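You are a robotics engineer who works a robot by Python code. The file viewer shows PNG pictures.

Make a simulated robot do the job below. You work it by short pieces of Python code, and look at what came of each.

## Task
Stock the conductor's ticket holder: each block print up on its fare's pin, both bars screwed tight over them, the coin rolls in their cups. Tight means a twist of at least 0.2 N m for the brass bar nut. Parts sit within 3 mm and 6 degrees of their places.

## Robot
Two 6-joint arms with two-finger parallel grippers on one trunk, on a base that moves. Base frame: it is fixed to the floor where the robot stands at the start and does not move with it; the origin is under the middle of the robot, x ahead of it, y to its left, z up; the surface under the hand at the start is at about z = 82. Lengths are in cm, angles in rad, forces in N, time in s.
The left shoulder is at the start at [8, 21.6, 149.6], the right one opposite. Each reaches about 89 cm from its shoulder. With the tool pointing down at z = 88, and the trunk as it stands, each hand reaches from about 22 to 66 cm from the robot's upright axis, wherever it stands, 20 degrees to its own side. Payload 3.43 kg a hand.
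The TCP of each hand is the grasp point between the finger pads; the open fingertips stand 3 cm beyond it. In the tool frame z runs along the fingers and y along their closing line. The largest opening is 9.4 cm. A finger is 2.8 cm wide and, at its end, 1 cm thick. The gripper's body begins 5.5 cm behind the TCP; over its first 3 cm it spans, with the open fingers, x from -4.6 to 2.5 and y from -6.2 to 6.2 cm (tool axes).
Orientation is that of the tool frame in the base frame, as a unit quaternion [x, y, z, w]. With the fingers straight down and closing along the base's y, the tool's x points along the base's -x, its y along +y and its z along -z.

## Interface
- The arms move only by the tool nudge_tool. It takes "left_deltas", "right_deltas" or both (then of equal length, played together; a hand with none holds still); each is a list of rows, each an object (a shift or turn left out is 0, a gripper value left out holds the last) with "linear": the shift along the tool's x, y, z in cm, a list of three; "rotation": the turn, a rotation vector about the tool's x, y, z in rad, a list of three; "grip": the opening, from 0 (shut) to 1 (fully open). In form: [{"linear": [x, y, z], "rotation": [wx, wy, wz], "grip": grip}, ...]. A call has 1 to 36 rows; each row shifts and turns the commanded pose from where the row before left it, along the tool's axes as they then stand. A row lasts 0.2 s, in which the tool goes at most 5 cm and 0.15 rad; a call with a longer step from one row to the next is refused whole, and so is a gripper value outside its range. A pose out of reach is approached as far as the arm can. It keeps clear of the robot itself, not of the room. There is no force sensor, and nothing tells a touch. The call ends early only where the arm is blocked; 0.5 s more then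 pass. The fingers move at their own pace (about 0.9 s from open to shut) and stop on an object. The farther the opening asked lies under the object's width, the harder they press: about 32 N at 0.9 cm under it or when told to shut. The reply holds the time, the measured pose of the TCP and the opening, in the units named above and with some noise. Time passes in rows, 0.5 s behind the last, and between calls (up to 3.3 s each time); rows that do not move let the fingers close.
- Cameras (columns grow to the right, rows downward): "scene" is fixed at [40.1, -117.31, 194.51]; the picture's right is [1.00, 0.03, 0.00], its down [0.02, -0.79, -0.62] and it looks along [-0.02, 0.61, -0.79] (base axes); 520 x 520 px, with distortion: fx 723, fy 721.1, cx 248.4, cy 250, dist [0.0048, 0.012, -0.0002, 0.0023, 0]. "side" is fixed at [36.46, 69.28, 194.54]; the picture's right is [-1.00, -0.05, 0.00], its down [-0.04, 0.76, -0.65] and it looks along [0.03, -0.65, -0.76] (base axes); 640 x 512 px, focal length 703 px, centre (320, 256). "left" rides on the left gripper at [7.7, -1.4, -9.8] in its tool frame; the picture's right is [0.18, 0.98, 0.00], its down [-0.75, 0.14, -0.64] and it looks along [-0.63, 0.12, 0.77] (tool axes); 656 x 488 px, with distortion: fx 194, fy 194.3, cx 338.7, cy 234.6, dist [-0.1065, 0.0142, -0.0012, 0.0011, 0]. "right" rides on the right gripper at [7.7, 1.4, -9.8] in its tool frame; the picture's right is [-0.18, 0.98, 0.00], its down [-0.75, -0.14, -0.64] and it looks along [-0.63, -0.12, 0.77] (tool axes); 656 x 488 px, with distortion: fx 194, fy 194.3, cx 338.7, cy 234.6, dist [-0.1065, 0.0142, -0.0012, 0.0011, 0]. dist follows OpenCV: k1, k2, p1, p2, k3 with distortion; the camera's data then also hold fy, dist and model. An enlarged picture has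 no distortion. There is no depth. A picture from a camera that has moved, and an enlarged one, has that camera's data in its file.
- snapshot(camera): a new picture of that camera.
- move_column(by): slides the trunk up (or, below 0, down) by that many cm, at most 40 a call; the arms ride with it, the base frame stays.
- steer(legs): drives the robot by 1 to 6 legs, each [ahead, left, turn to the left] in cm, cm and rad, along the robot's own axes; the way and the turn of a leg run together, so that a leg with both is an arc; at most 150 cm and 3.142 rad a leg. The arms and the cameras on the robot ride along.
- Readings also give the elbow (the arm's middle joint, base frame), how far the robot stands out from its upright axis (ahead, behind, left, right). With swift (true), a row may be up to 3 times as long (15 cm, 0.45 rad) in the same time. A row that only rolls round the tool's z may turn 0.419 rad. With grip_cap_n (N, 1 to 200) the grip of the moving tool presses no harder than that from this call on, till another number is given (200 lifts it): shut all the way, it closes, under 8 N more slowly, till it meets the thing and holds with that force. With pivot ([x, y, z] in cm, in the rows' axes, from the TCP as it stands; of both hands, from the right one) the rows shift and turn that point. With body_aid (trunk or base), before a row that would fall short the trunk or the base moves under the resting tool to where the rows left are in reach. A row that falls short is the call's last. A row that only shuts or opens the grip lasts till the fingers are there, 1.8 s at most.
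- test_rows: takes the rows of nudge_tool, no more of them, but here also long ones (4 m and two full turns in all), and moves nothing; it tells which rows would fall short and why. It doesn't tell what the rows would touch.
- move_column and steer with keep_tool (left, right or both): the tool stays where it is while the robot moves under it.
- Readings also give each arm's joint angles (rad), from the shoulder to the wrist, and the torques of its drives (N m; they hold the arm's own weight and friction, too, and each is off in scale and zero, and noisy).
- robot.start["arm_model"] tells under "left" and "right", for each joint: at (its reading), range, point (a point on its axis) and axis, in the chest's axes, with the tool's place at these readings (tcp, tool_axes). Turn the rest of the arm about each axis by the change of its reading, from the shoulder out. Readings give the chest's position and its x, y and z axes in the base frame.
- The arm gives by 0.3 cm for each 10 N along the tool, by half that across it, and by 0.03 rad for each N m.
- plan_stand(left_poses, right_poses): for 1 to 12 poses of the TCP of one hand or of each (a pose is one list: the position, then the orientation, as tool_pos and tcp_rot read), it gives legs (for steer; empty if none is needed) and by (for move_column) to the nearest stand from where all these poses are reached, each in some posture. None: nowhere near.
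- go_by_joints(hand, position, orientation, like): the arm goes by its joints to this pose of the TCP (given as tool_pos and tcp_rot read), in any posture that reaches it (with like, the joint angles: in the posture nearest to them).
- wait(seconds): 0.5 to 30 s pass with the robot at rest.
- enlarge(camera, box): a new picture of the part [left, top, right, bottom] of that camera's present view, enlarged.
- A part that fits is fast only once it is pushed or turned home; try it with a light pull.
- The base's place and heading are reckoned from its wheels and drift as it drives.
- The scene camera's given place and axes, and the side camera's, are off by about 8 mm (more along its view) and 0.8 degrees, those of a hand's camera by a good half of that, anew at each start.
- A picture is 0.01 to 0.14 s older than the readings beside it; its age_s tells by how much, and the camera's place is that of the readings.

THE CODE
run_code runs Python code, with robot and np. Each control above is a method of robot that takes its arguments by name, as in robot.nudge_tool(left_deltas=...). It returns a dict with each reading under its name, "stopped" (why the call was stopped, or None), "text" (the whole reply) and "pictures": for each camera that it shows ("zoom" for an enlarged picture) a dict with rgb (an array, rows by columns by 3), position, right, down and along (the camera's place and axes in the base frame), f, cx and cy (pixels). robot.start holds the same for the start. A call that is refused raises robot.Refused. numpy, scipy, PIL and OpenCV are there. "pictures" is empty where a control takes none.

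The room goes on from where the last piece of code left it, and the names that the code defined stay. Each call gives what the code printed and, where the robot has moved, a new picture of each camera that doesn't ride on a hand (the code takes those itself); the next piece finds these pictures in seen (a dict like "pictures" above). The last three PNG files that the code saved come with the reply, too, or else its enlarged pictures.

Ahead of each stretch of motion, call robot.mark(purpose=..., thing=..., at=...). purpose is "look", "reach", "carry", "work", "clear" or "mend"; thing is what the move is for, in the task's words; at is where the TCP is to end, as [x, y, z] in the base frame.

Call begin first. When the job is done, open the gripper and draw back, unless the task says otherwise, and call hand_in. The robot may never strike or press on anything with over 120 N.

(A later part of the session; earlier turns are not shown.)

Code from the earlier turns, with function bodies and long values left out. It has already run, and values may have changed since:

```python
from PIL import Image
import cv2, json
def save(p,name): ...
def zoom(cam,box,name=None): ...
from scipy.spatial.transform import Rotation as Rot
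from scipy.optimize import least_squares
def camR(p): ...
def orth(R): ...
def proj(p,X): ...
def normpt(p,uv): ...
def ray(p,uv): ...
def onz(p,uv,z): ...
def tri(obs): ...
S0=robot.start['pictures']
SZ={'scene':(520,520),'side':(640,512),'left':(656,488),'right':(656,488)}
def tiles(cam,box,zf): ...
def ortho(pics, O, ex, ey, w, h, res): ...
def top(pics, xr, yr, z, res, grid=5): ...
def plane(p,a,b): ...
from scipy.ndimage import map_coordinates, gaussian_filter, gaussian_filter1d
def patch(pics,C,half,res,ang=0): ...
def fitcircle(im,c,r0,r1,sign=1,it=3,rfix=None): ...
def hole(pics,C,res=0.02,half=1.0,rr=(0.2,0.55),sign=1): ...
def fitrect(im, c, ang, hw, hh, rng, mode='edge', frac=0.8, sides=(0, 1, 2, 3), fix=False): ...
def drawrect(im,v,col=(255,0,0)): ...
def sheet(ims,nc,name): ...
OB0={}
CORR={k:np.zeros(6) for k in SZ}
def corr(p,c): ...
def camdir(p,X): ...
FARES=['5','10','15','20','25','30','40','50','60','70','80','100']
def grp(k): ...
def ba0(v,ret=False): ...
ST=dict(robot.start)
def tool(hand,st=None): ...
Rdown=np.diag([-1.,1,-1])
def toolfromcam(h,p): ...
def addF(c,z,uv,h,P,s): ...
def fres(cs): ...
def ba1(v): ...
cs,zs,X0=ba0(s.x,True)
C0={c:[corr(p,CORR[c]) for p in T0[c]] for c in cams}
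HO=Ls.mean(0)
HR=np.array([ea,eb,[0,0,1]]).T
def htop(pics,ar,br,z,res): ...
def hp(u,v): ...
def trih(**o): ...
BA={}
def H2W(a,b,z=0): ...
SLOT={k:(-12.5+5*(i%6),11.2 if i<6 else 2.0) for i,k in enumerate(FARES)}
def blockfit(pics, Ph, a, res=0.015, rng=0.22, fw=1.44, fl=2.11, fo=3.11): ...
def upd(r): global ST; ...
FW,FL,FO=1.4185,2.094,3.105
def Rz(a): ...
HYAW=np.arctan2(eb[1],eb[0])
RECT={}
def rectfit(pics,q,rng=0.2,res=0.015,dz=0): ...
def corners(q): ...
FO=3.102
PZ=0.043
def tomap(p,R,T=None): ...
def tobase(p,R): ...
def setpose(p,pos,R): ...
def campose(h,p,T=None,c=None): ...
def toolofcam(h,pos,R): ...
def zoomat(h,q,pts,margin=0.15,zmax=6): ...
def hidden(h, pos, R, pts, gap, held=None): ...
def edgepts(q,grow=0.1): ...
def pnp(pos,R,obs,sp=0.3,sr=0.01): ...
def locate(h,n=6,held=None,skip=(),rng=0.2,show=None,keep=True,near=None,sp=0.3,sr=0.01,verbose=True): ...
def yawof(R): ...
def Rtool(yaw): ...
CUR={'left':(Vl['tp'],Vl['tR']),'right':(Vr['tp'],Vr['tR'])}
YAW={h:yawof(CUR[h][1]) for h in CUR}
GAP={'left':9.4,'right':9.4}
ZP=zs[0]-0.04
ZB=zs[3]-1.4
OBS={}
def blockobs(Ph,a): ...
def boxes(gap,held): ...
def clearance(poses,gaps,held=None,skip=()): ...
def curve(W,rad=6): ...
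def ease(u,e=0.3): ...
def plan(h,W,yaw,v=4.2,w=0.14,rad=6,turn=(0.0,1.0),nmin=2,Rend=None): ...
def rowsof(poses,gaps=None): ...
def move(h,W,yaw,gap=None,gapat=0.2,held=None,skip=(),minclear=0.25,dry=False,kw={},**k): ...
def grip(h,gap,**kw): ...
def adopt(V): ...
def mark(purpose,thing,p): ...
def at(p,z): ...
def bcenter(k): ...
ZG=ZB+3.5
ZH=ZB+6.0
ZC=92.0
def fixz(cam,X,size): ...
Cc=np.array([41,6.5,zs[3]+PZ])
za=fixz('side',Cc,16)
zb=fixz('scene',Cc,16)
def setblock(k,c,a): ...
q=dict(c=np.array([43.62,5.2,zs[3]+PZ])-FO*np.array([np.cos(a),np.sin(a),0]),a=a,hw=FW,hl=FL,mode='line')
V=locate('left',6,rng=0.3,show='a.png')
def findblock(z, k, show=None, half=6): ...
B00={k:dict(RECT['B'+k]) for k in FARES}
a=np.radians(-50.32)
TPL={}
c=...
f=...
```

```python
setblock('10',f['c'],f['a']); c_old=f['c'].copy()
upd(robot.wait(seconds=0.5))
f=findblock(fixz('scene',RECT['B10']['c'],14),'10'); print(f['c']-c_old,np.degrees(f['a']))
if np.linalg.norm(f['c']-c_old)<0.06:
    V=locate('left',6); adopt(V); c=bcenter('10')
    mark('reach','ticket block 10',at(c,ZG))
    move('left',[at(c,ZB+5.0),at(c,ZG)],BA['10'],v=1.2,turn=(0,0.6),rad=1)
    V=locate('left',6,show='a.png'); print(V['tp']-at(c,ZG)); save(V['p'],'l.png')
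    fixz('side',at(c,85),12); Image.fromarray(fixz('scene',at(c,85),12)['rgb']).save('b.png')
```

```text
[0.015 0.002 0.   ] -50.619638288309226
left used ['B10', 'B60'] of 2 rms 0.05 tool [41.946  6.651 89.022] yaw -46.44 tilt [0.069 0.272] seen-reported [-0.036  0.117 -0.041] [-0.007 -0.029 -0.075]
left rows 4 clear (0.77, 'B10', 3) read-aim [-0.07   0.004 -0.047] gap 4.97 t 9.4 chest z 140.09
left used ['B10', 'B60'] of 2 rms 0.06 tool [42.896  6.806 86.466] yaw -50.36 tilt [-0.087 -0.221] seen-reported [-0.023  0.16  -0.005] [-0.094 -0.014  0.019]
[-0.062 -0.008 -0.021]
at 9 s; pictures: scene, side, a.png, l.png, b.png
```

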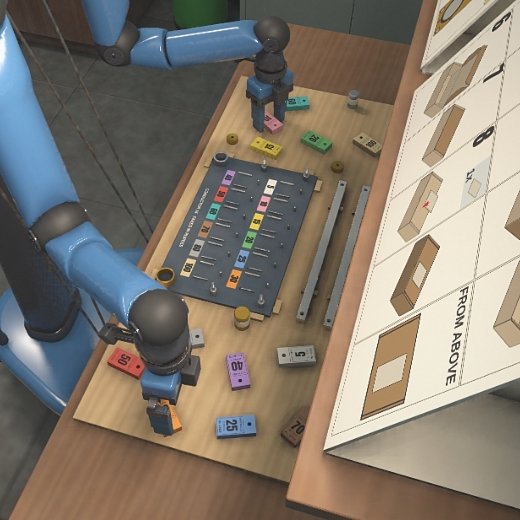

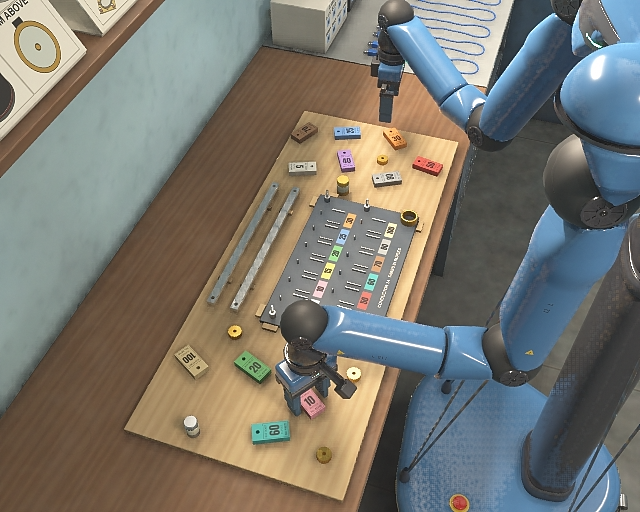

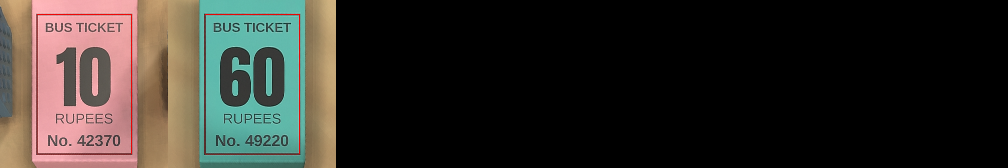

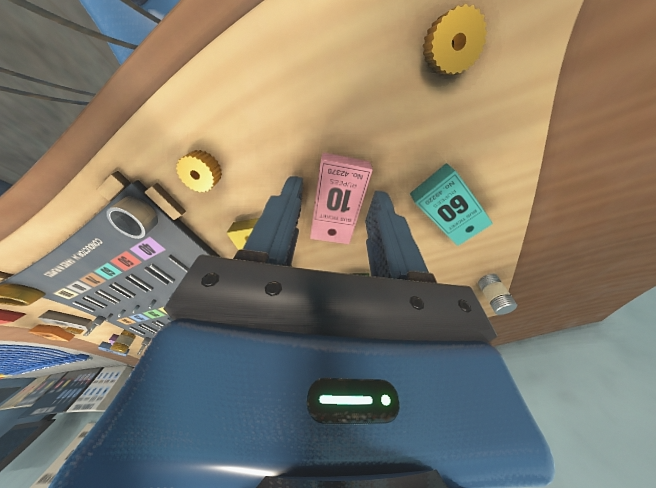

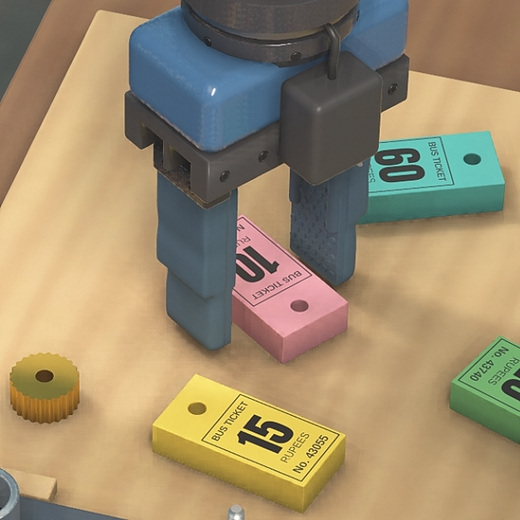

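```python
def rect6(z,c,Q,hw,hl,mode='line',rngs=(0.11,0.08,0.06),res=0.012,st=0.05):
    # 6-dof pose of a printed rectangle; Q columns: right, up, normal
    for rng in rngs:
        half=max(hw,hl)+0.6; n=int(half/res); O=c-Q[:,0]*n*res+Q[:,1]*n*res
        im=ortho([z],O,Q[:,0],-Q[:,1],2*n+1,2*n+1,res); f=gaussian_filter(im.astype(float),(1,1,0)); Ps=[]; ids=[]
        for s_,(nn,dn,dt) in enumerate([((1,0),hw,hl),((-1,0),hw,hl),((0,1),hl,hw),((0,-1),hl,hw)]):
            nn=np.array(nn,float); t=np.array([-nn[1],nn[0]]); ts=np.linspace(-.88*dt,.88*dt,40); rs=np.arange(-rng,rng,res/2)
            L=ts[:,None,None]*t+(dn+rs)[None,:,None]*nn
            pr=np.stack([map_coordinates(f[...,j],[n-L[...,1]/res,n+L[...,0]/res],order=1) for j in range(3)],-1)
            g=np.linalg.norm(np.gradient(pr,axis=1),axis=2) if mode=='edge' else gaussian_filter1d(pr.sum(2),3,axis=1,order=2,mode='nearest')
            i=g.argmax(1); Lp=ts[:,None]*t+(dn+rs[i])[:,None]*nn; Ps.append(c+Lp@Q[:,:2].T); ids+=[s_]*len(ts)
        P=np.concatenate(Ps); ids=np.array(ids); Dd=P-z['position']; c0,Q0=c,Q
        def F(v):
            cc=c0+v[:3]; QQ=Q0@Rot.from_rotvec(v[3:]).as_matrix(); t=((cc-z['position'])@QQ[:,2])/(Dd@QQ[:,2])
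            L=(z['position']+Dd*t[:,None]-cc)@QQ
            return np.r_[np.choose(ids,[L[:,0]-hw,-L[:,0]-hw,L[:,1]-hl,-L[:,1]-hl])/0.006,v[3:5]/st]
        s=least_squares(F,np.zeros(6),loss='cauchy'); c=c0+s.x[:3]; Q=Q0@Rot.from_rotvec(s.x[3:]).as_matrix()
    e=np.abs(s.fun[:-2])*0.006
    return c,Q,[round(float(np.median(e[ids==i])),4) for i in range(4)],im
def Qof(a): return np.array([[np.sin(a),-np.cos(a),0],[np.cos(a),np.sin(a),0],[0,0,1]]).T
INH={}
def inhand(V,k,show=None,search=False):
    # the block's print in the tool frame
    h=V['h']; c,Q=INH[h]; c=V['tp']+V['tR']@c; Q=V['tR']@Q; a=np.arctan2(Q[1,1],Q[0,1])
    q=dict(c=c,a=a,hw=FW,hl=FL,mode='line'); z=setpose(zoomat(h,setpose(V['p'],V['pos'],V['R']),edgepts(q,1.3)),V['pos'],V['R'])
    if search:
        RECT['B'+k]=q; f=findblock(z,k,half=3.6); del RECT['B'+k]; c=f['c']; Q=Qof(f['a'])
    c,Q,e,im=rect6(z,c,Q,FW,FL)
    if show: Image.fromarray(z['rgb']).save(show)
    ct=V['tR'].T@(c-V['tp']); Qt=V['tR'].T@Q; d=ct-INH[h][0]; INH[h]=(ct,Qt)
    hole=ct+Qt[:,1]*FO
    print('in hand: hole',hole,'turn',np.degrees(Rot.from_matrix(Qt@(Rdown.T@Qof(0)).T).as_rotvec()),'e',e,'moved',d)
    return hole,max(e)
def take(h,k,V):
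    q=RECT.pop('B'+k); OBS.pop('B'+k)
    INH[h]=(V['tR'].T@(q['c']-V['tp']),V['tR'].T@Qof(q['a']))
HELDB=(3.3,1.7,2.0,3.6); HB=[((0,0,2.8),(3.2,1.6,0.7))]
adopt(V); mark('reach','ticket block 10',V['tp'])
r=grip('left',2.5); take('left','10',V)
V=locate('left',6,held=HELDB); inhand(V,'10','a.png',search=True); print(V['tp']-at(c,ZG))
```

```text
gap 3.1
left used ['B60'] of 1 rms 0.03 tool [42.922  6.797 86.538] yaw -50.36 tilt [-0.058 -0.202] seen-reported [-0.053  0.16  -0.131] [0.041 0.035 0.105]
in hand: hole [-2.23  -0.009  2.128] turn [-0.269  0.127 -0.289] e [0.0003, 0.0002, 0.0001, 0.0] moved [-0.    -0.09   0.087]
[-0.037 -0.017  0.052]
at 10 s; pictures: scene, side, a.png
```

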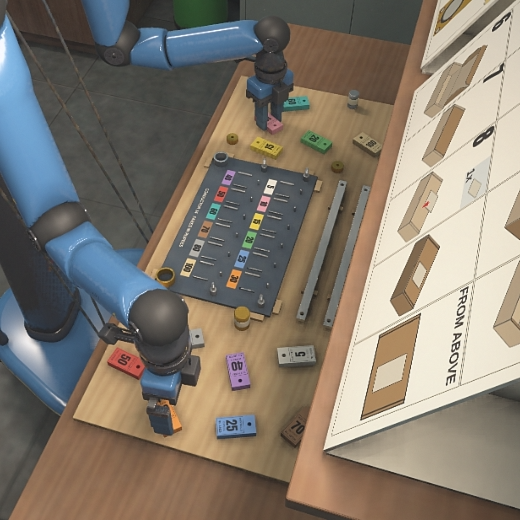

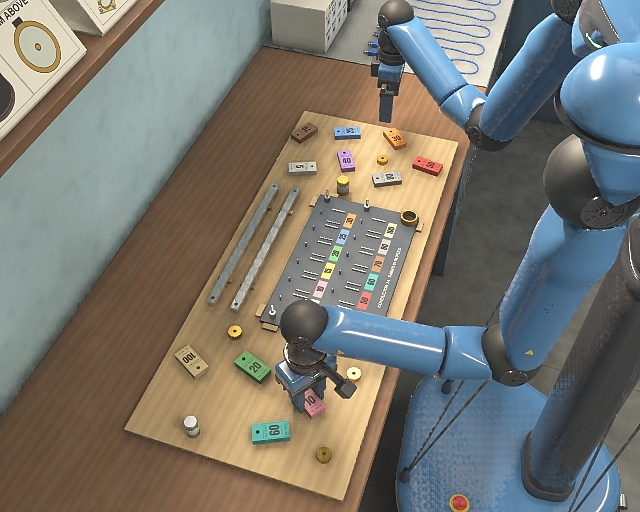

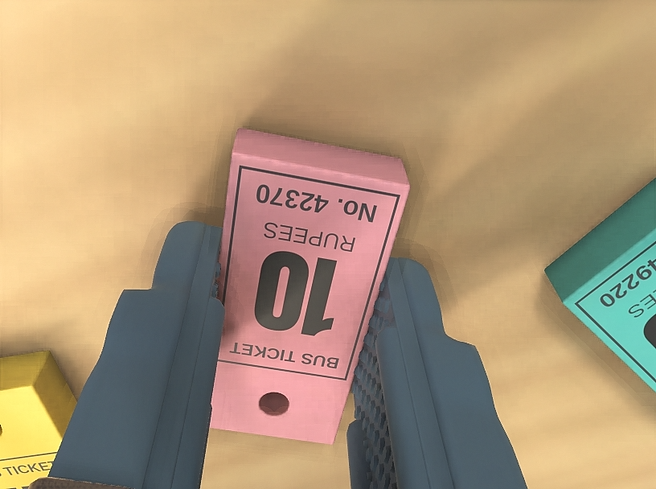

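```python
def seatpose(h,k,dz=0):
    ct,Qt=INH[h]; Q=Qof(HYAW); R=Q@Qt.T
    c=H2W(SLOT[k][0],SLOT[k][1]-FO); c[2]=ZP+1.4+PZ+dz
    return c-R@ct,R
def near(y,ref): return ref+(y-ref+np.pi)%(2*np.pi)-np.pi
def carry(h,k):
    p,R=seatpose(h,k,1.9); p0=CUR[h][0]
    mark('carry','ticket block '+k,seatpose(h,k)[0])
    move(h,[at(p0,ZC+.5),at(p,ZC+.5),p],yawof(R),Rend=R,held=HB,rad=5,turn=(0.08,0.92),minclear=0.2)
    V=locate(h,6,held=HELDB,rng=0.3,show='a.png'); inhand(V,k,'b.png'); p,R=seatpose(h,k,1.9)
    print('off',(V['tp']-p)@HR,np.degrees(Rot.from_matrix(V['tR']@R.T).as_rotvec())); return V
adopt(V); V=carry('left','10'); save(V['p'],'l.png')
```

```text
left rows 12 clear (0.8, 'pin10', 12) read-aim [-0.087 -0.001 -0.091] gap 3.1 t 13.0 chest z 140.09
left used ['L10', 'L15', 'L5', 'L20', 'L25', 'B15'] of 6 rms 0.54 tool [ 46.247 -19.511  89.104] yaw -15.94 tilt [ 0.273 -0.066] seen-reported [ 0.005  0.026 -0.09 ] [-0.127 -0.088  0.048]
in hand: hole [-2.23  -0.015  2.119] turn [-0.159  0.179 -0.213] e [0.0006, 0.0011, 0.0, 0.0001] moved [ 0.    -0.001 -0.012]
off [ 0.12  -0.018 -0.136] [ 0.136 -0.143 -0.13 ]
at 13 s; pictures: scene, side, a.png, b.png, l.png
```

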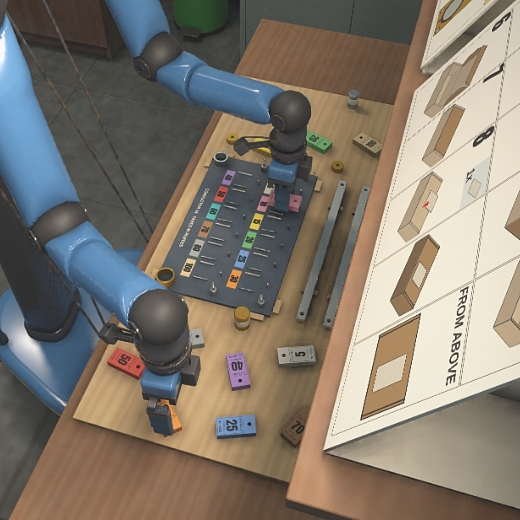

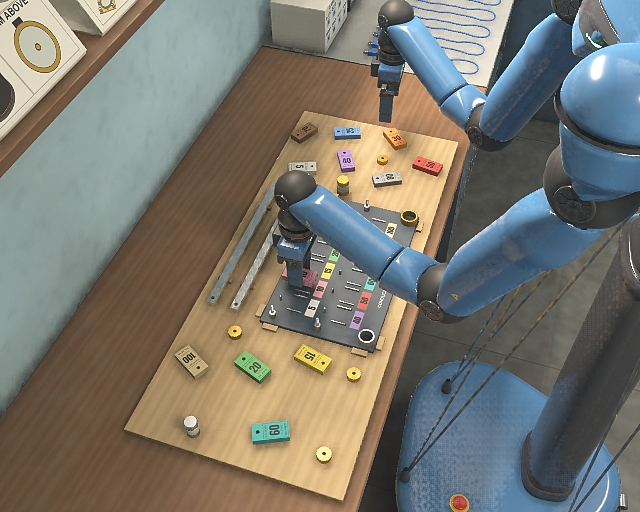

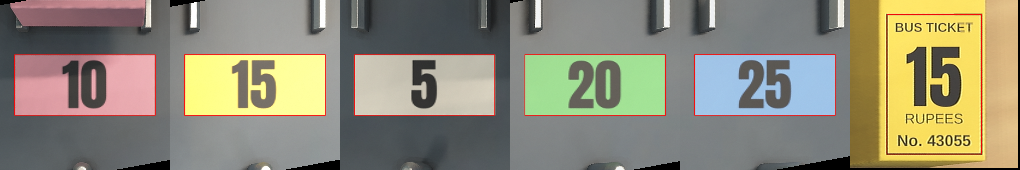

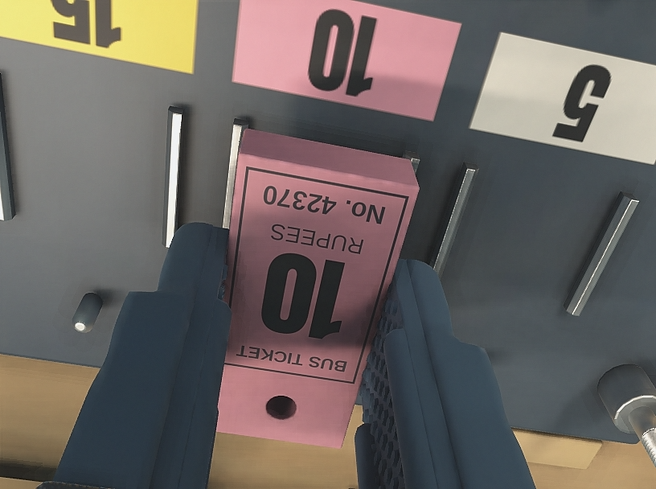

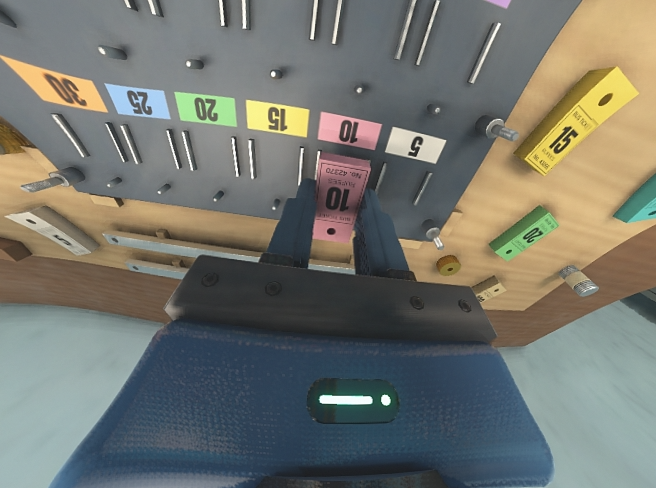

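```python
q0=setpose(V['p'],V['pos'],V['R'])
for k in['L10','L15','L5']:
    z=setpose(zoomat('left',q0,edgepts(RECT[k],.5)),V['pos'],V['R']); f=rectfit([z],RECT[k]); print(k,f['hw'],f['hl'])
for k in FARES: RECT['L'+k].update(hw=2.1,hl=0.905)
V=locate('left',6,held=HELDB,keep=False); inhand(V,'10'); q0=setpose(V['p'],V['pos'],V['R'])
ims=[]
for k in['15','20','50','40','60']:
    P=H2W(*SLOT[k]); P[2]=ZP+1.2; z=setpose(zoomat('left',q0,P+np.array([[-1,-1,0],[1,1,0]])),V['pos'],V['R'])
    im,back=patch([z],P,1.0,0.008,HYAW); n=im.shape[0]//2; cv2.drawMarker(im,(n,n),(255,0,0),cv2.MARKER_CROSS,8); cv2.circle(im,(n,n),int(.25/.008),(255,0,0),1); ims.append(im)
sheet(ims,5,'a.png')
p,R=seatpose('left','10',1.9); print('off',(V['tp']-p)@HR)
```

```text
L10 2.1140377770879146 0.9067526855206024
L15 2.10719656634519 0.9082570951683621
L5 2.1022193287835553 0.9077555254842636
left used ['L10', 'L15', 'L5', 'L20', 'L25', 'B15'] of 6 rms 0.5 tool [ 46.262 -19.521  89.082] yaw -15.93 tilt [ 0.121 -0.008] seen-reported [ 0.019  0.015 -0.112] [-0.069  0.063  0.054]
in hand: hole [-2.232 -0.012  2.122] turn [-0.209  0.145 -0.252] e [0.0007, 0.0005, 0.0004, 0.0001] moved [-0.003  0.     0.005]
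off [ 0.128  0.    -0.163]
at 13 s; pictures: a.png
```

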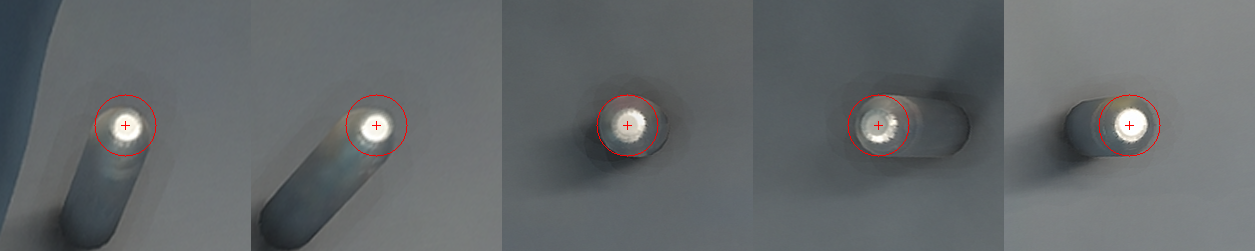

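```python
for k in FARES: RECT['L'+k].update(hw=2.108,hl=0.908)
def steps(h,poses,gaps=None,**kw):
    rows=rowsof([CUR[h]]+poses,gaps); r=upd(robot.nudge_tool(**{h+'_deltas':rows},**kw))
    CUR[h]=poses[-1]; YAW[h]=near(yawof(poses[-1][1]),YAW[h])
    if r['stopped']: print(r['text']); raise RuntimeError('stopped')
    return r
def lower(h,k,V):
    adopt(V); z0=V['tp'][2]-seatpose(h,k)[0][2]
    r=steps(h,[seatpose(h,k,d) for d in(min(z0-0.15,1.6),1.3,0.85,0.35,0.02)])
    V=locate(h,5,held=HELDB); inhand(V,k,'b.png'); p,R=seatpose(h,k)
    off=(V['tp']-p)@HR; print('seat off',off,np.degrees(Rot.from_matrix(V['tR']@R.T).as_rotvec()),'torques',ST[h+'_joint torques']); return V,off
print(ST['left_joint torques'])
V,off=lower('left','10',V)
```

```text
[-0.1, 12.94, -1.95, 4.59, 0.13, -0.15, 0.13]
left used ['L10', 'L15', 'L5', 'L20', 'L25'] of 5 rms 0.33 tool [ 46.396 -19.372  87.367] yaw -15.95 tilt [ 0.104 -0.52 ] seen-reported [-0.007  0.098  0.059] [-0.092 -0.092  0.043]
in hand: hole [-2.231 -0.013  2.121] turn [-0.14   0.144 -0.237] e [0.0005, 0.0003, 0.0005, 0.0002] moved [ 0.001  0.    -0.001]
seat off [-0.054  0.088  0.023] [-0.346 -0.003 -0.123] torques [-0.08, 12.13, -1.92, 5.06, 0.11, -0.02, 0.02]
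at 14 s; pictures: scene, side, b.png
```

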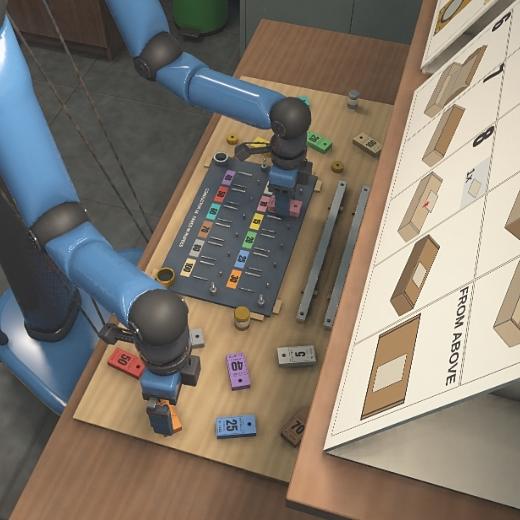

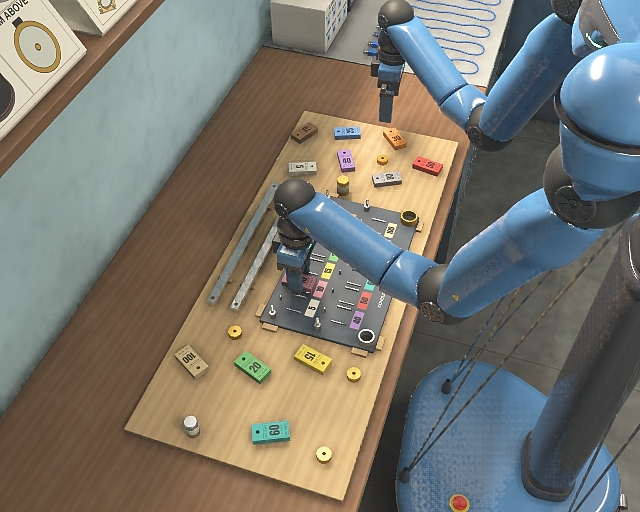

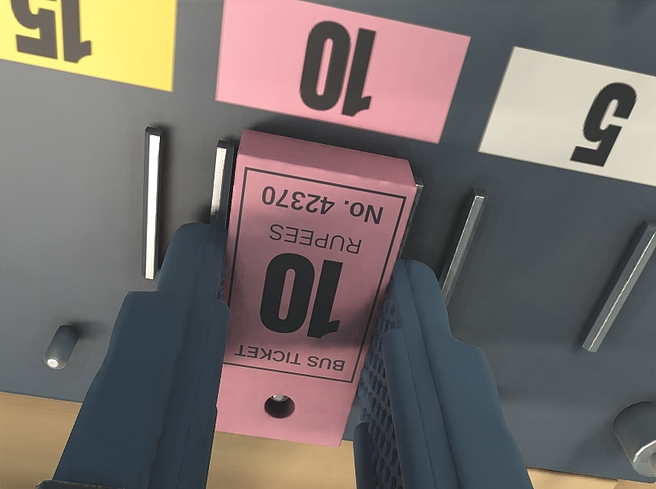

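```python
SEATED={}
def release(h,k,V):
    adopt(V); mark('clear','ticket block '+k,at(V['tp'],ZC)); grip(h,3.95)
    ct,Qt=INH[h]; c=V['tp']+V['tR']@ct; Q=V['tR']@Qt; a=np.arctan2(Q[1,1],Q[0,1]); c[2]=ZP+1.4+PZ
    SEATED[k]=dict(c=c,a=a,hw=FW,hl=FL,mode='line'); OBS['S'+k]=blockobs(c+FO*np.array([np.cos(a),np.sin(a),0])-[0,0,PZ],a); OBS.pop('pin'+k,None)
def azim(h,p):
    s_=np.array(ST['chest position'])+np.array(ST['chest axes']).T@[7.97,21.56 if h=='left' else -21.56,0]
    return np.arctan2(p[1]-s_[1],p[0]-s_[0])
def reach(h,k):
    # look first with the fixed cameras that the block still lies there
    c=bcenter(k); yaw=near(BA[k],azim(h,c)); p0=CUR[h][0]
    mark('reach','ticket block '+k,at(c,ZG))
    move(h,[at(p0,max(ZC,p0[2])),at(c,ZC),at(c,ZH)],yaw,gap=5.0,gapat=0.3,rad=4.5,turn=(0.12,0.95),minclear=0.15)
    V=locate(h,5,rng=0.3); 
    if 'B'+k not in V['used']:
        save(V['p'],'l.png'); raise RuntimeError('block not where it was')
    print('off',V['tp']-at(c,ZH)); return V
def down(h,k,V):
    adopt(V); c=bcenter(k); R=Rtool(BA[k]); poses=[(at(c,z),R) for z in(ZB+5.5,ZB+4.6,ZB+3.8,ZG)]
    rows=rowsof([CUR[h]]+poses)+[{'grip':2.5/9.4}]; r=upd(robot.nudge_tool(**{h+'_deltas':rows}))
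    CUR[h]=poses[-1]; YAW[h]=near(BA[k],YAW[h]); GAP[h]=2.5; print('gap',ST[h+'_finger_gap'])
    if r['stopped'] or abs(ST[h+'_finger_gap']-3.1)>0.15: raise RuntimeError('grasp')
    RECT.pop('B'+k); OBS.pop('B'+k); INH[h]=(np.array([FO-2.2,0,2.06]),Rdown.T@Qof(0))
    V=locate(h,3,held=HELDB,verbose=False); hole,e=inhand(V,k,search=True)
    if V['used']: adopt(V)
    return V
def checkseated(cams_=('side','scene')):
    for k,q in SEATED.items():
        out=[]
        for cam in cams_:
            f=rectfit([fixz(cam,q['c'],10)],q,0.13)
            if f['e']<0.007 and abs(f['hw']-FW)<0.02 and abs(f['hl']-FL)<0.02:
                hh=(f['c']+FO*np.array([np.cos(f['a']),np.sin(f['a']),0])-HO)@HR
                out.append((cam,np.round(hh[:2]-SLOT[k],2).tolist(),round(float(np.degrees(f['a']-HYAW)),2)))
        print(k,out)
release('left','10',V)
V=reach('left','15'); save(V['p'],'l.png'); print(ST['left_joint angles']); checkseated()
```

```text
gap 3.94
left rows 30 clear (0.3, 'S10', 2) read-aim [-0.06  -0.075  0.033] gap 5.0 t 21.2 chest z 140.09
left used ['B15', 'L5', 'B60', 'L10', 'L50'] of 5 rms 0.36 tool [42.538 -1.719 89.037] yaw 150.62 tilt [-0.153 -0.006] seen-reported [0.087 0.136 0.02 ] [0.02  0.091 0.003]
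off [ 0.015 -0.069  0.05 ]
[-0.113, 0.003, 0.0, 1.868, 0.002, -1.873, 2.918]
10 [('scene', [-0.04, 0.09], -0.17)]
at 21 s; pictures: scene, side, l.png
```

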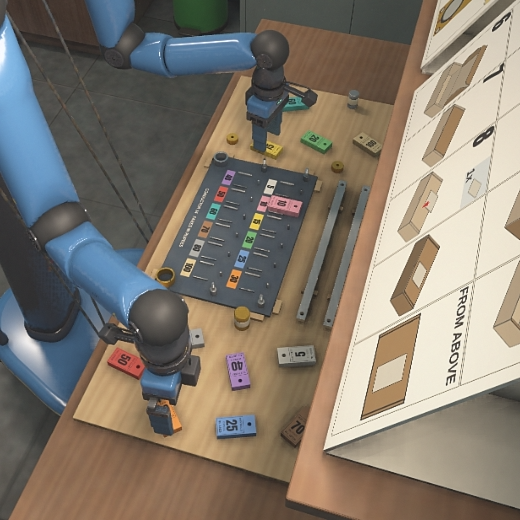

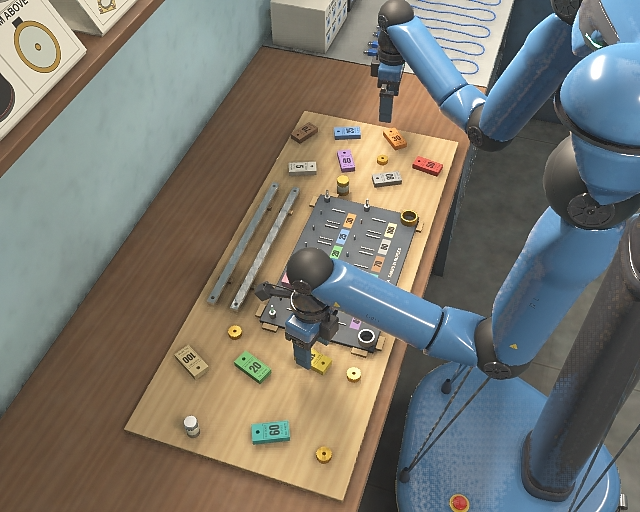

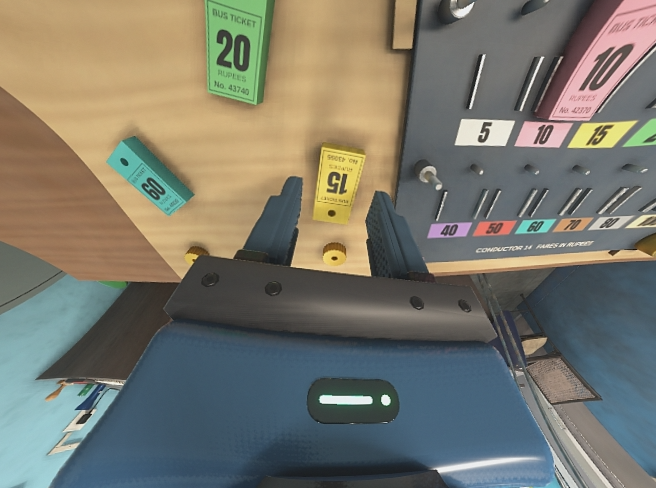

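```python
V=down('left','15',V)
V=carry('left','15')
V,off=lower('left','15',V)
```

```text
gap 3.11
in hand: hole [-2.13  -0.019  2.078] turn [-0.148 -0.263 -0.012] e [0.0007, 0.0005, 0.0001, 0.0001] moved [ 0.07  -0.02   0.032]
left rows 30 clear (0.75, 'pin15', 30) read-aim [-0.183  0.086  0.054] gap 3.11 t 30.0 chest z 140.09
left used ['L15', 'L10', 'L20', 'L5', 'L25', 'L30'] of 6 rms 0.37 tool [ 45.015 -24.09   89.194] yaw -15.54 tilt [-0.302 -0.022] seen-reported [-0.067  0.02  -0.094] [-0.085  0.003  0.074]
in hand: hole [-2.128 -0.02   2.076] turn [-0.144 -0.228 -0.01 ] e [0.0001, 0.0, 0.0, 0.0] moved [ 0.002 -0.001 -0.005]
off [-0.141 -0.09  -0.018] [0.056 0.043 0.062]
left used ['L15', 'L20', 'L10', 'L25', 'L5'] of 5 rms 0.43 tool [ 45.133 -24.356  87.319] yaw -15.59 tilt [-0.249  0.024] seen-reported [-0.053  0.173 -0.04 ] [-0.148 -0.036  0.082]
in hand: hole [-2.123 -0.017  2.068] turn [-0.212 -0.218 -0.068] e [0.0005, 0.0003, 0.0, 0.0001] moved [ 0.005 -0.    -0.009]
seat off [0.085 0.09  0.016] [ 0.169 -0.018  0.07 ] torques [-0.59, 12.78, -1.31, 5.13, 0.22, -0.11, 0.19]
at 31 s; pictures: scene, side, a.png, b.png
```

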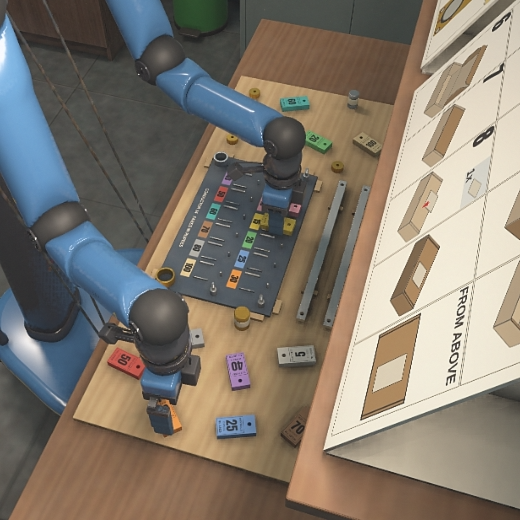

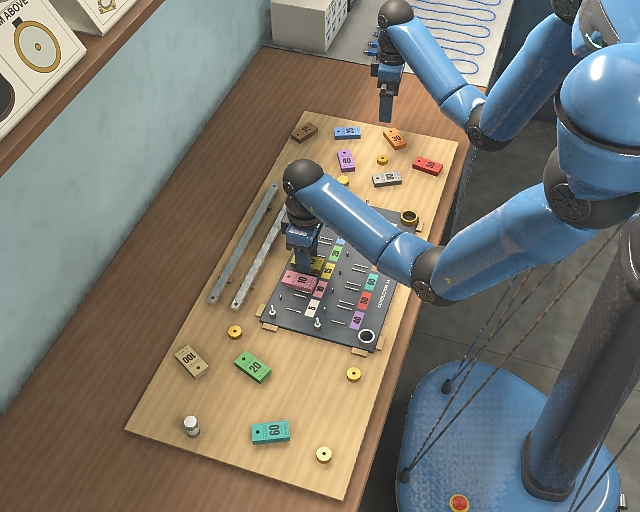

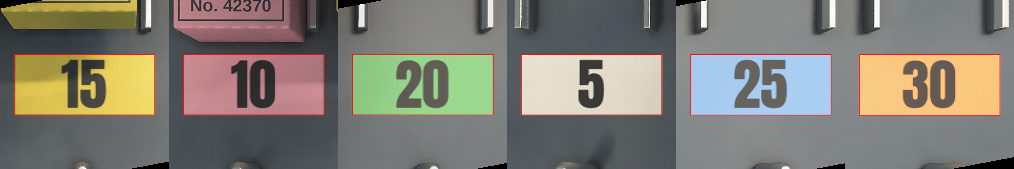

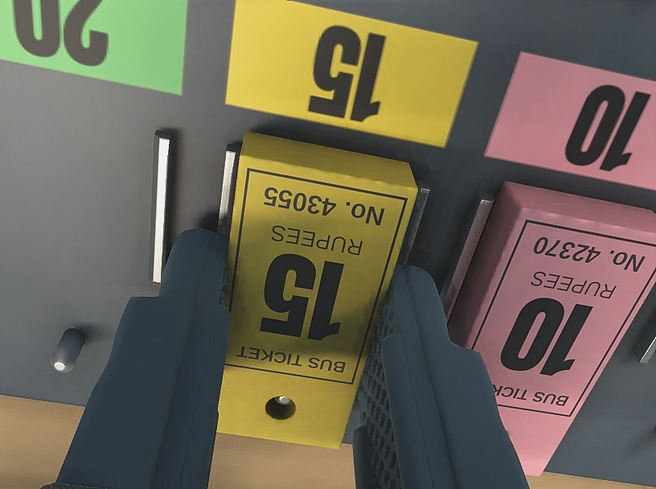

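```python
LOG=[]
def adopt(V,g=0.55,gr=0.4):
    h=V['h']
    if V.get('adopted'): return
    V['adopted']=True; p,R=CUR[h]; dr=Rot.from_matrix(V['tR']@R.T).as_rotvec()
    LOG.append((h,ST['t'],p.copy(),V['tp']-p,dr,g))
    CUR[h]=(p+g*(V['tp']-p),Rot.from_rotvec(gr*dr).as_matrix()@R); YAW[h]=near(yawof(CUR[h][1]),YAW[h])
release('left','15',V)
V=reach('left','20')
V=down('left','20',V)
V=carry('left','20')
V,off=lower('left','20',V)
for l in LOG: print(l[1],l[3]@HR,np.degrees(l[4])@HR)
```

```text
gap 3.9
left rows 11 clear (0.22, 'S15', 2) read-aim [ 0.062 -0.075 -0.047] gap 4.99 t 34.7 chest z 140.09
left used ['B20', 'L5', 'L10', 'L15'] of 4 rms 0.2 tool [53.551  0.464 88.898] yaw -36.17 tilt [-0.023 -0.247] seen-reported [-0.108  0.102 -0.012] [-0.024  0.001 -0.019]
off [ 0.039 -0.08  -0.088]
gap 3.09
in hand: hole [-2.258 -0.015  2.054] turn [-0.186  0.011 -0.138] e [0.0032, 0.0003, 0.0001, 0.0001] moved [-0.058 -0.022 -0.006]
left rows 13 clear (0.73, 'pin20', 13) read-aim [-0.137  0.037 -0.032] gap 3.09 t 39.9 chest z 140.09
left used ['L20', 'L25', 'L15', 'L30', 'L10', 'L5'] of 6 rms 0.38 tool [ 43.63  -29.008  89.018] yaw -15.72 tilt [0.035 0.094] seen-reported [-0.044  0.134  0.038] [-0.151 -0.019  0.092]
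in hand: hole [-2.259 -0.017  2.053] turn [-0.17   0.106 -0.111] e [0.0001, 0.0003, 0.0002, 0.0] moved [-0.    -0.001 -0.006]
off [-0.029  0.04  -0.159] [ 0.286  0.021 -0.019]
left used ['L20', 'L25', 'L15', 'L30', 'L10'] of 5 rms 0.37 tool [ 43.568 -29.094  87.321] yaw -15.79 tilt [ 0.091 -0.049] seen-reported [ 0.002  0.097 -0.036] [ 0.093 -0.122 -0.025]
in hand: hole [-2.257 -0.017  2.049] turn [-0.147  0.076 -0.115] e [0.0002, 0.0, 0.0, 0.0] moved [ 0.002 -0.    -0.003]
seat off [0.069 0.001 0.048] [ 0.114 -0.057 -0.079] torques [0.32, 12.96, -2.12, 4.56, 0.13, 0.14, 0.1]
31.3 [ 0.083  0.095 -0.012] [-0.018  0.1    0.012]
34.7 [ 0.066  0.059 -0.088] [ 0.045 -0.244 -0.144]
37.0 [-0.078  0.01   0.022] [ 0.001 -0.14  -0.104]
39.9 [-0.03   0.037 -0.164] [-0.002  0.285  0.008]
at 41 s; pictures: scene, side, a.png, b.png
```

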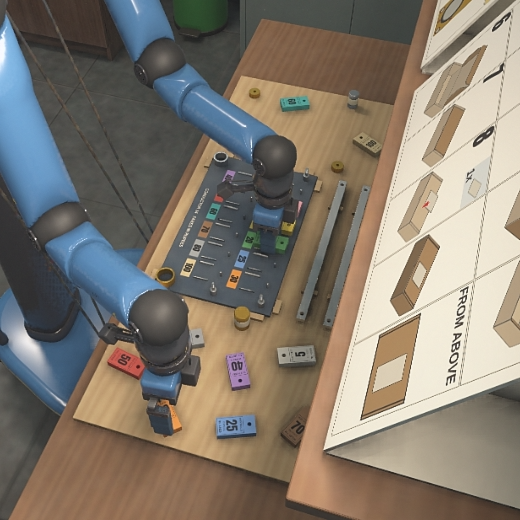

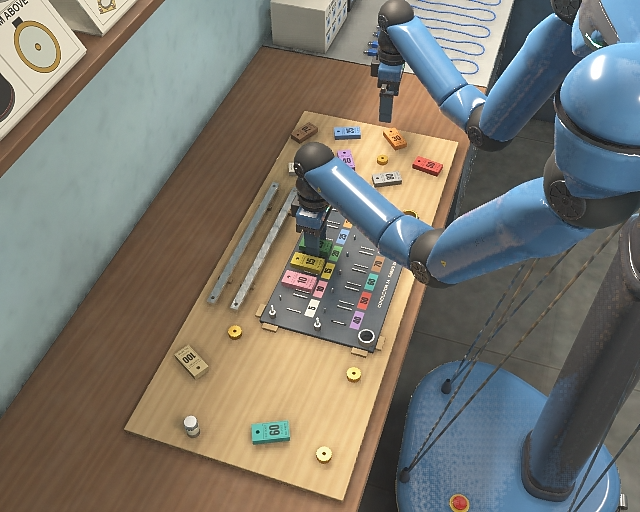

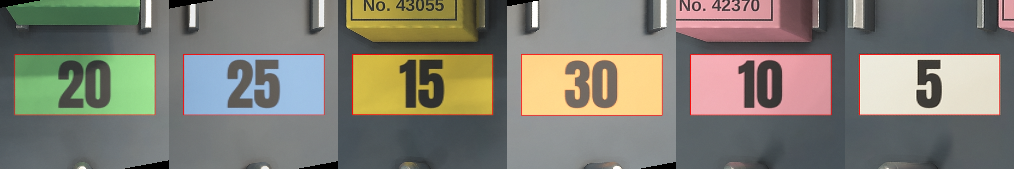

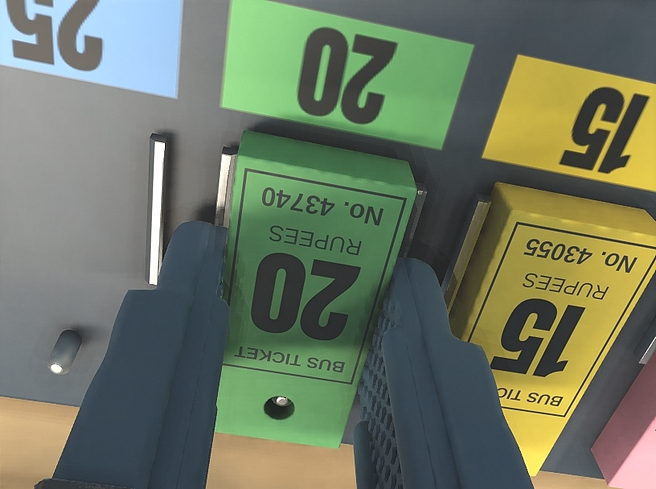

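```python
def reach(h,k):
    c=bcenter(k); yaw=near(BA[k],azim(h,c)); p0=CUR[h][0]
    f=[rectfit([fixz(cam,RECT['B'+k]['c'],10)],RECT['B'+k],0.13) for cam in('side','scene')]
    if min(x['e'] for x in f)>0.008: print('block',k,'not confirmed by the fixed cameras',[x['e'] for x in f])
    mark('reach','ticket block '+k,at(c,ZG))
    move(h,[at(p0,max(ZC+.3,p0[2])),at(c,ZC+.3),at(c,ZH)],yaw,gap=5.0,gapat=0.35,rad=3.6,turn=(0.16,0.96),minclear=0.15)
    V=locate(h,5,rng=0.3)
    if 'B'+k not in V['used']:
        save(V['p'],'l.png'); raise RuntimeError('block not where it was')
    print('off',V['tp']-at(c,ZH)); return V
def doblock(h,k):
    global V,off
    V=reach(h,k); V=down(h,k,V); V=carry(h,k)
    if len(V['used'])<3: raise RuntimeError('few labels')
    V,off=lower(h,k,V)
    if abs(off[2])>0.15 or np.hypot(*off[:2])>0.2: raise RuntimeError('not seated')
release('left','20',V)
doblock('left','60')
checkseated()
```

```text
gap 3.9
left rows 17 clear (0.27, 'S20', 1) read-aim [-0.259 -0.027  0.053] gap 5.01 t 46.1 chest z 140.02
left used ['B60'] of 1 rms 0.01 tool [48.677 13.26  88.943] yaw 9.61 tilt [-0.156 -0.19 ] seen-reported [-0.019 -0.002 -0.034] [-0.008  0.038  0.023]
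off [-0.216 -0.107 -0.044]
gap 3.12
in hand: hole [-2.189 -0.029  1.977] turn [-0.07  -0.116  0.152] e [0.0002, 0.0001, 0.0001, 0.0001] moved [ 0.011 -0.021 -0.077]
left rows 15 clear (0.65, 'pin60', 15) read-aim [0.141 0.041 0.021] gap 3.12 t 51.5 chest z 139.89
left used ['L60', 'L50', 'L70', 'L40', 'L25', 'L80'] of 6 rms 0.4 tool [ 36.257 -21.717  89.052] yaw -15.12 tilt [ 0.209 -0.178] seen-reported [-0.256  0.078 -0.061] [-0.041 -0.131  0.027]
in hand: hole [-2.192 -0.025  1.974] turn [-0.06  -0.086  0.092] e [0.0004, 0.0002, 0.0, 0.0001] moved [-0.003  0.    -0.005]
off [-0.074  0.105 -0.053] [-0.144 -0.306  0.382]
left used ['L60', 'L50', 'L70', 'L40', 'L80'] of 5 rms 0.38 tool [ 36.228 -21.764  87.304] yaw -15.59 tilt [-0.069 -0.08 ] seen-reported [ 0.009 -0.033 -0.1  ] [-0.06   0.098  0.044]
in hand: hole [-2.188 -0.025  1.968] turn [-0.074 -0.118  0.09 ] e [0.0002, 0.0002, 0.0, 0.0001] moved [ 0.004  0.    -0.004]
seat off [-0.02   0.085  0.104] [-0.041 -0.064 -0.085] torques [-0.11, 8.15, -2.53, 5.06, 0.06, -0.13, 0.18]
10 [('side', [-0.05, 0.08], -0.13), ('scene', [-0.05, 0.09], -0.12)]
15 [('side', [0.06, 0.07], 0.1), ('scene', [0.06, 0.09], 0.09)]
20 [('side', [0.07, -0.01], -0.01), ('scene', [0.06, -0.0], 0.08)]
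at 53 s; pictures: scene, side, a.png, b.png
```

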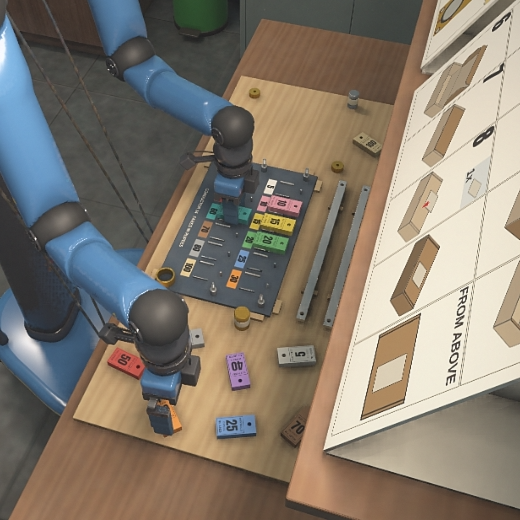

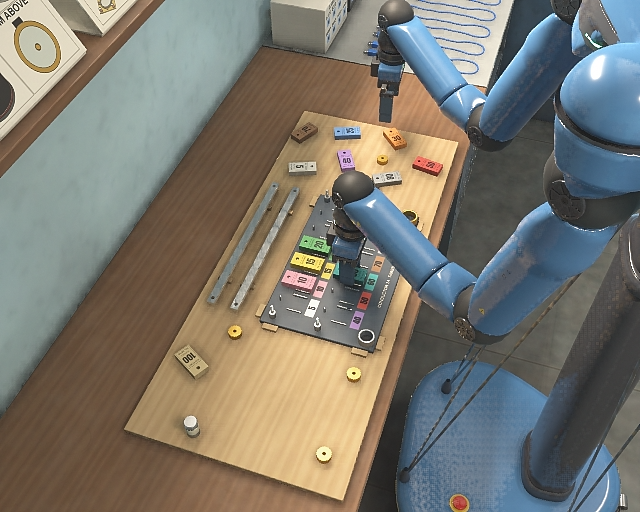

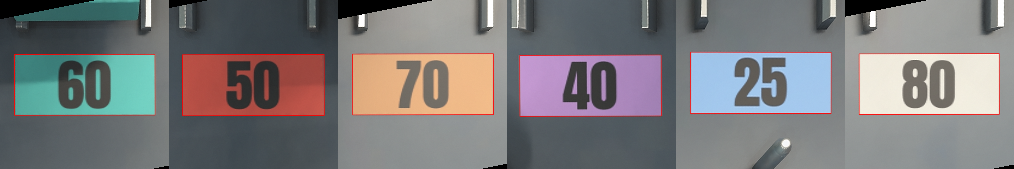

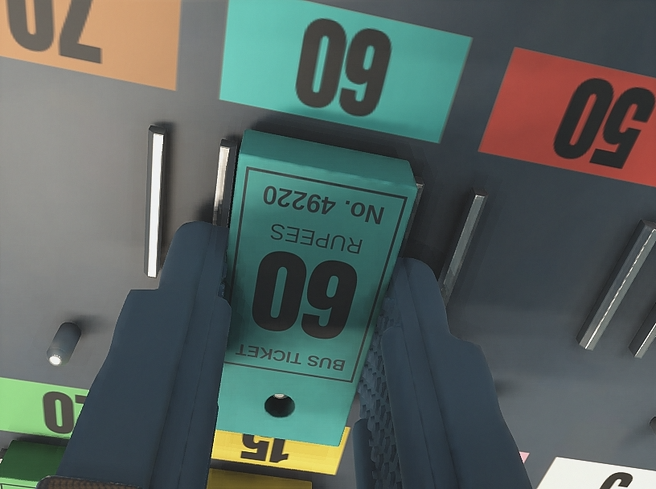

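```python
def adopt(V,g=(0.55,0.55,0.3),gr=0.3):
    h=V['h']
    if V.get('adopted'): return
    V['adopted']=True; p,R=CUR[h]; dr=Rot.from_matrix(V['tR']@R.T).as_rotvec()
    LOG.append((h,ST['t'],p.copy(),V['tp']-p,dr,g))
    CUR[h]=(p+np.array(g)*(V['tp']-p),Rot.from_rotvec(gr*dr).as_matrix()@R); YAW[h]=near(yawof(CUR[h][1]),YAW[h])
release('left','60',V)
doblock('left','100')
print(ST['left_elbow'],ST['left_joint angles'])
```

```text
gap 3.93
left rows 28 clear (0.31, 'S60', 3) read-aim [-0.106 -0.111  0.113] gap 5.02 t 59.2 chest z 139.89
left used ['B100', 'L5'] of 2 rms 0.25 tool [64.963 -0.042 88.997] yaw 135.34 tilt [-0.051  0.094] seen-reported [ 0.192  0.051 -0.109] [ 0.013 -0.043  0.117]
off [ 0.021 -0.057  0.011]
gap 3.11
in hand: hole [-2.172 -0.033  1.934] turn [0.119 0.219 0.326] e [0.0008, 0.0005, 0.0002, 0.0001] moved [ 0.028 -0.015 -0.137]
left rows 27 clear (0.61, 'pin100', 27) read-aim [ 0.008 -0.018  0.056] gap 3.11 t 67.4 chest z 139.89
left used ['L100', 'L80', 'L70', 'B80', 'L60', 'L15'] of 6 rms 0.49 tool [ 32.189 -36.268  88.991] yaw -15.08 tilt [0.251 0.098] seen-reported [ 0.034  0.204 -0.031] [-0.091 -0.149  0.113]
in hand: hole [-2.171 -0.032  1.933] turn [0.05  0.193 0.32 ] e [0.0003, 0.0002, 0.0, 0.0] moved [ 0.002  0.001 -0.   ]
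off [ 0.029  0.087 -0.063] [ 0.101 -0.052  0.195]
left used ['L100', 'L80', 'L70', 'L60', 'B80'] of 5 rms 0.53 tool [ 32.166 -36.236  87.311] yaw -15.1 tilt [0.054 0.162] seen-reported [-0.056  0.039  0.02 ] [-0.047  0.038  0.071]
in hand: hole [-2.176 -0.032  1.941] turn [0.134 0.202 0.303] e [0.0004, 0.0002, 0.0002, 0.0002] moved [-0.005 -0.002  0.008]
seat off [0.003 0.063 0.15 ] [0.086 0.176 0.194] torques [0.08, 12.2, -1.42, 4.31, 0.17, 0.02, 0.08]
[17.53, -8.01, 108.79] [-0.913, 0.429, 0.0, 1.237, -0.002, -1.667, 0.824]
at 69 s; pictures: scene, side, a.png, b.png
```

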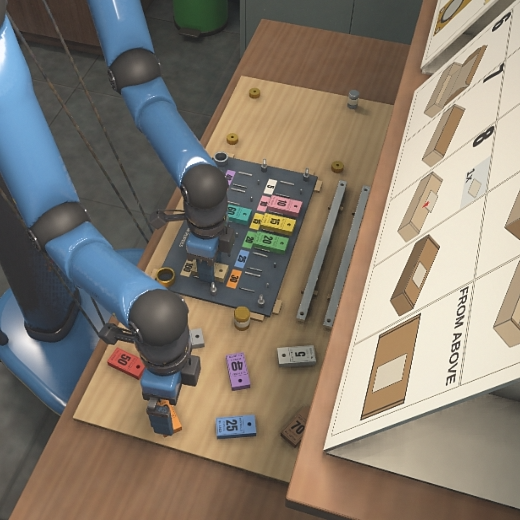

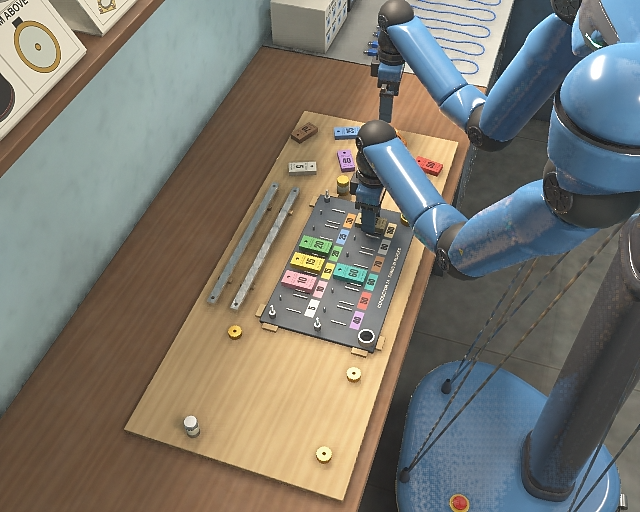

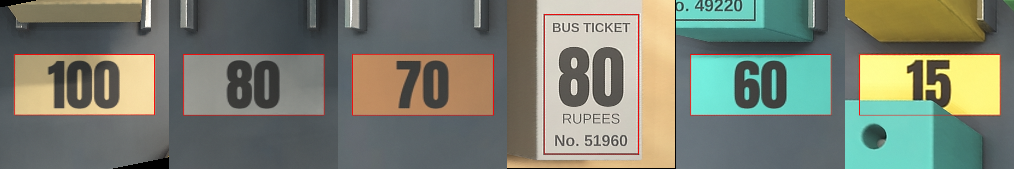

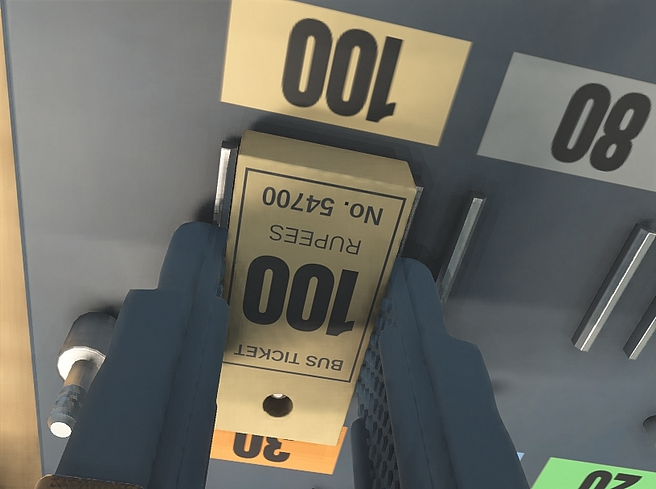

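```python
release('left','100',V)
p0=CUR['left'][0]; pa=at(X0['hnA'],93.0)
mark('clear','ticket block 100',pa)
move('left',[at(p0,93),pa],np.radians(95),gap=4.6,gapat=0.35,rad=3.6,turn=(0.16,0.98),minclear=0.15)
checkseated()
ZG=ZB+3.6
Vr=locate('right',6); print(Vr['tp']-CUR['right'][0]); adopt(Vr)
V=reach('right','30'); save(V['p'],'r.png')
```

```text
gap 3.88
left rows 20 clear (0.3, 'S100', 1) read-aim [-0.035  0.028  0.07 ] gap 4.62 t 73.7 chest z 139.89
10 [('side', [-0.08, 0.09], -0.16), ('scene', [-0.08, 0.09], -0.16)]
15 [('side', [0.03, 0.08], 0.1), ('scene', [0.03, 0.1], 0.1)]
20 [('side', [0.04, -0.0], 0.07), ('scene', [0.04, -0.0], 0.06)]
60 [('side', [-0.03, 0.07], -0.11), ('scene', [-0.03, 0.09], -0.08)]
100 [('side', [-0.06, 0.04], 0.9), ('scene', [-0.06, 0.05], 0.9)]
right used ['B30', 'B25', 'B80', 'L30'] of 4 rms 0.26 tool [ 28.494 -67.026  95.115] yaw -10.08 tilt [-0.061 -0.034] seen-reported [ 0.011 -0.062  0.092] [-0.144  0.051 -0.005]
[-0.032  0.043 -0.06 ]
right rows 10 clear (1.81, 'B30', 10) read-aim [-0.052 -0.039  0.023] gap 4.98 t 76.0 chest z 139.89
right used ['B30', 'B40'] of 2 rms 0.09 tool [ 26.473 -65.754  88.901] yaw -62.71 tilt [-0.155  0.218] seen-reported [ 0.08  -0.016  0.049] [ 0.065 -0.031  0.008]
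off [ 0.007 -0.005 -0.085]
at 76 s; pictures: scene, side, r.png
```

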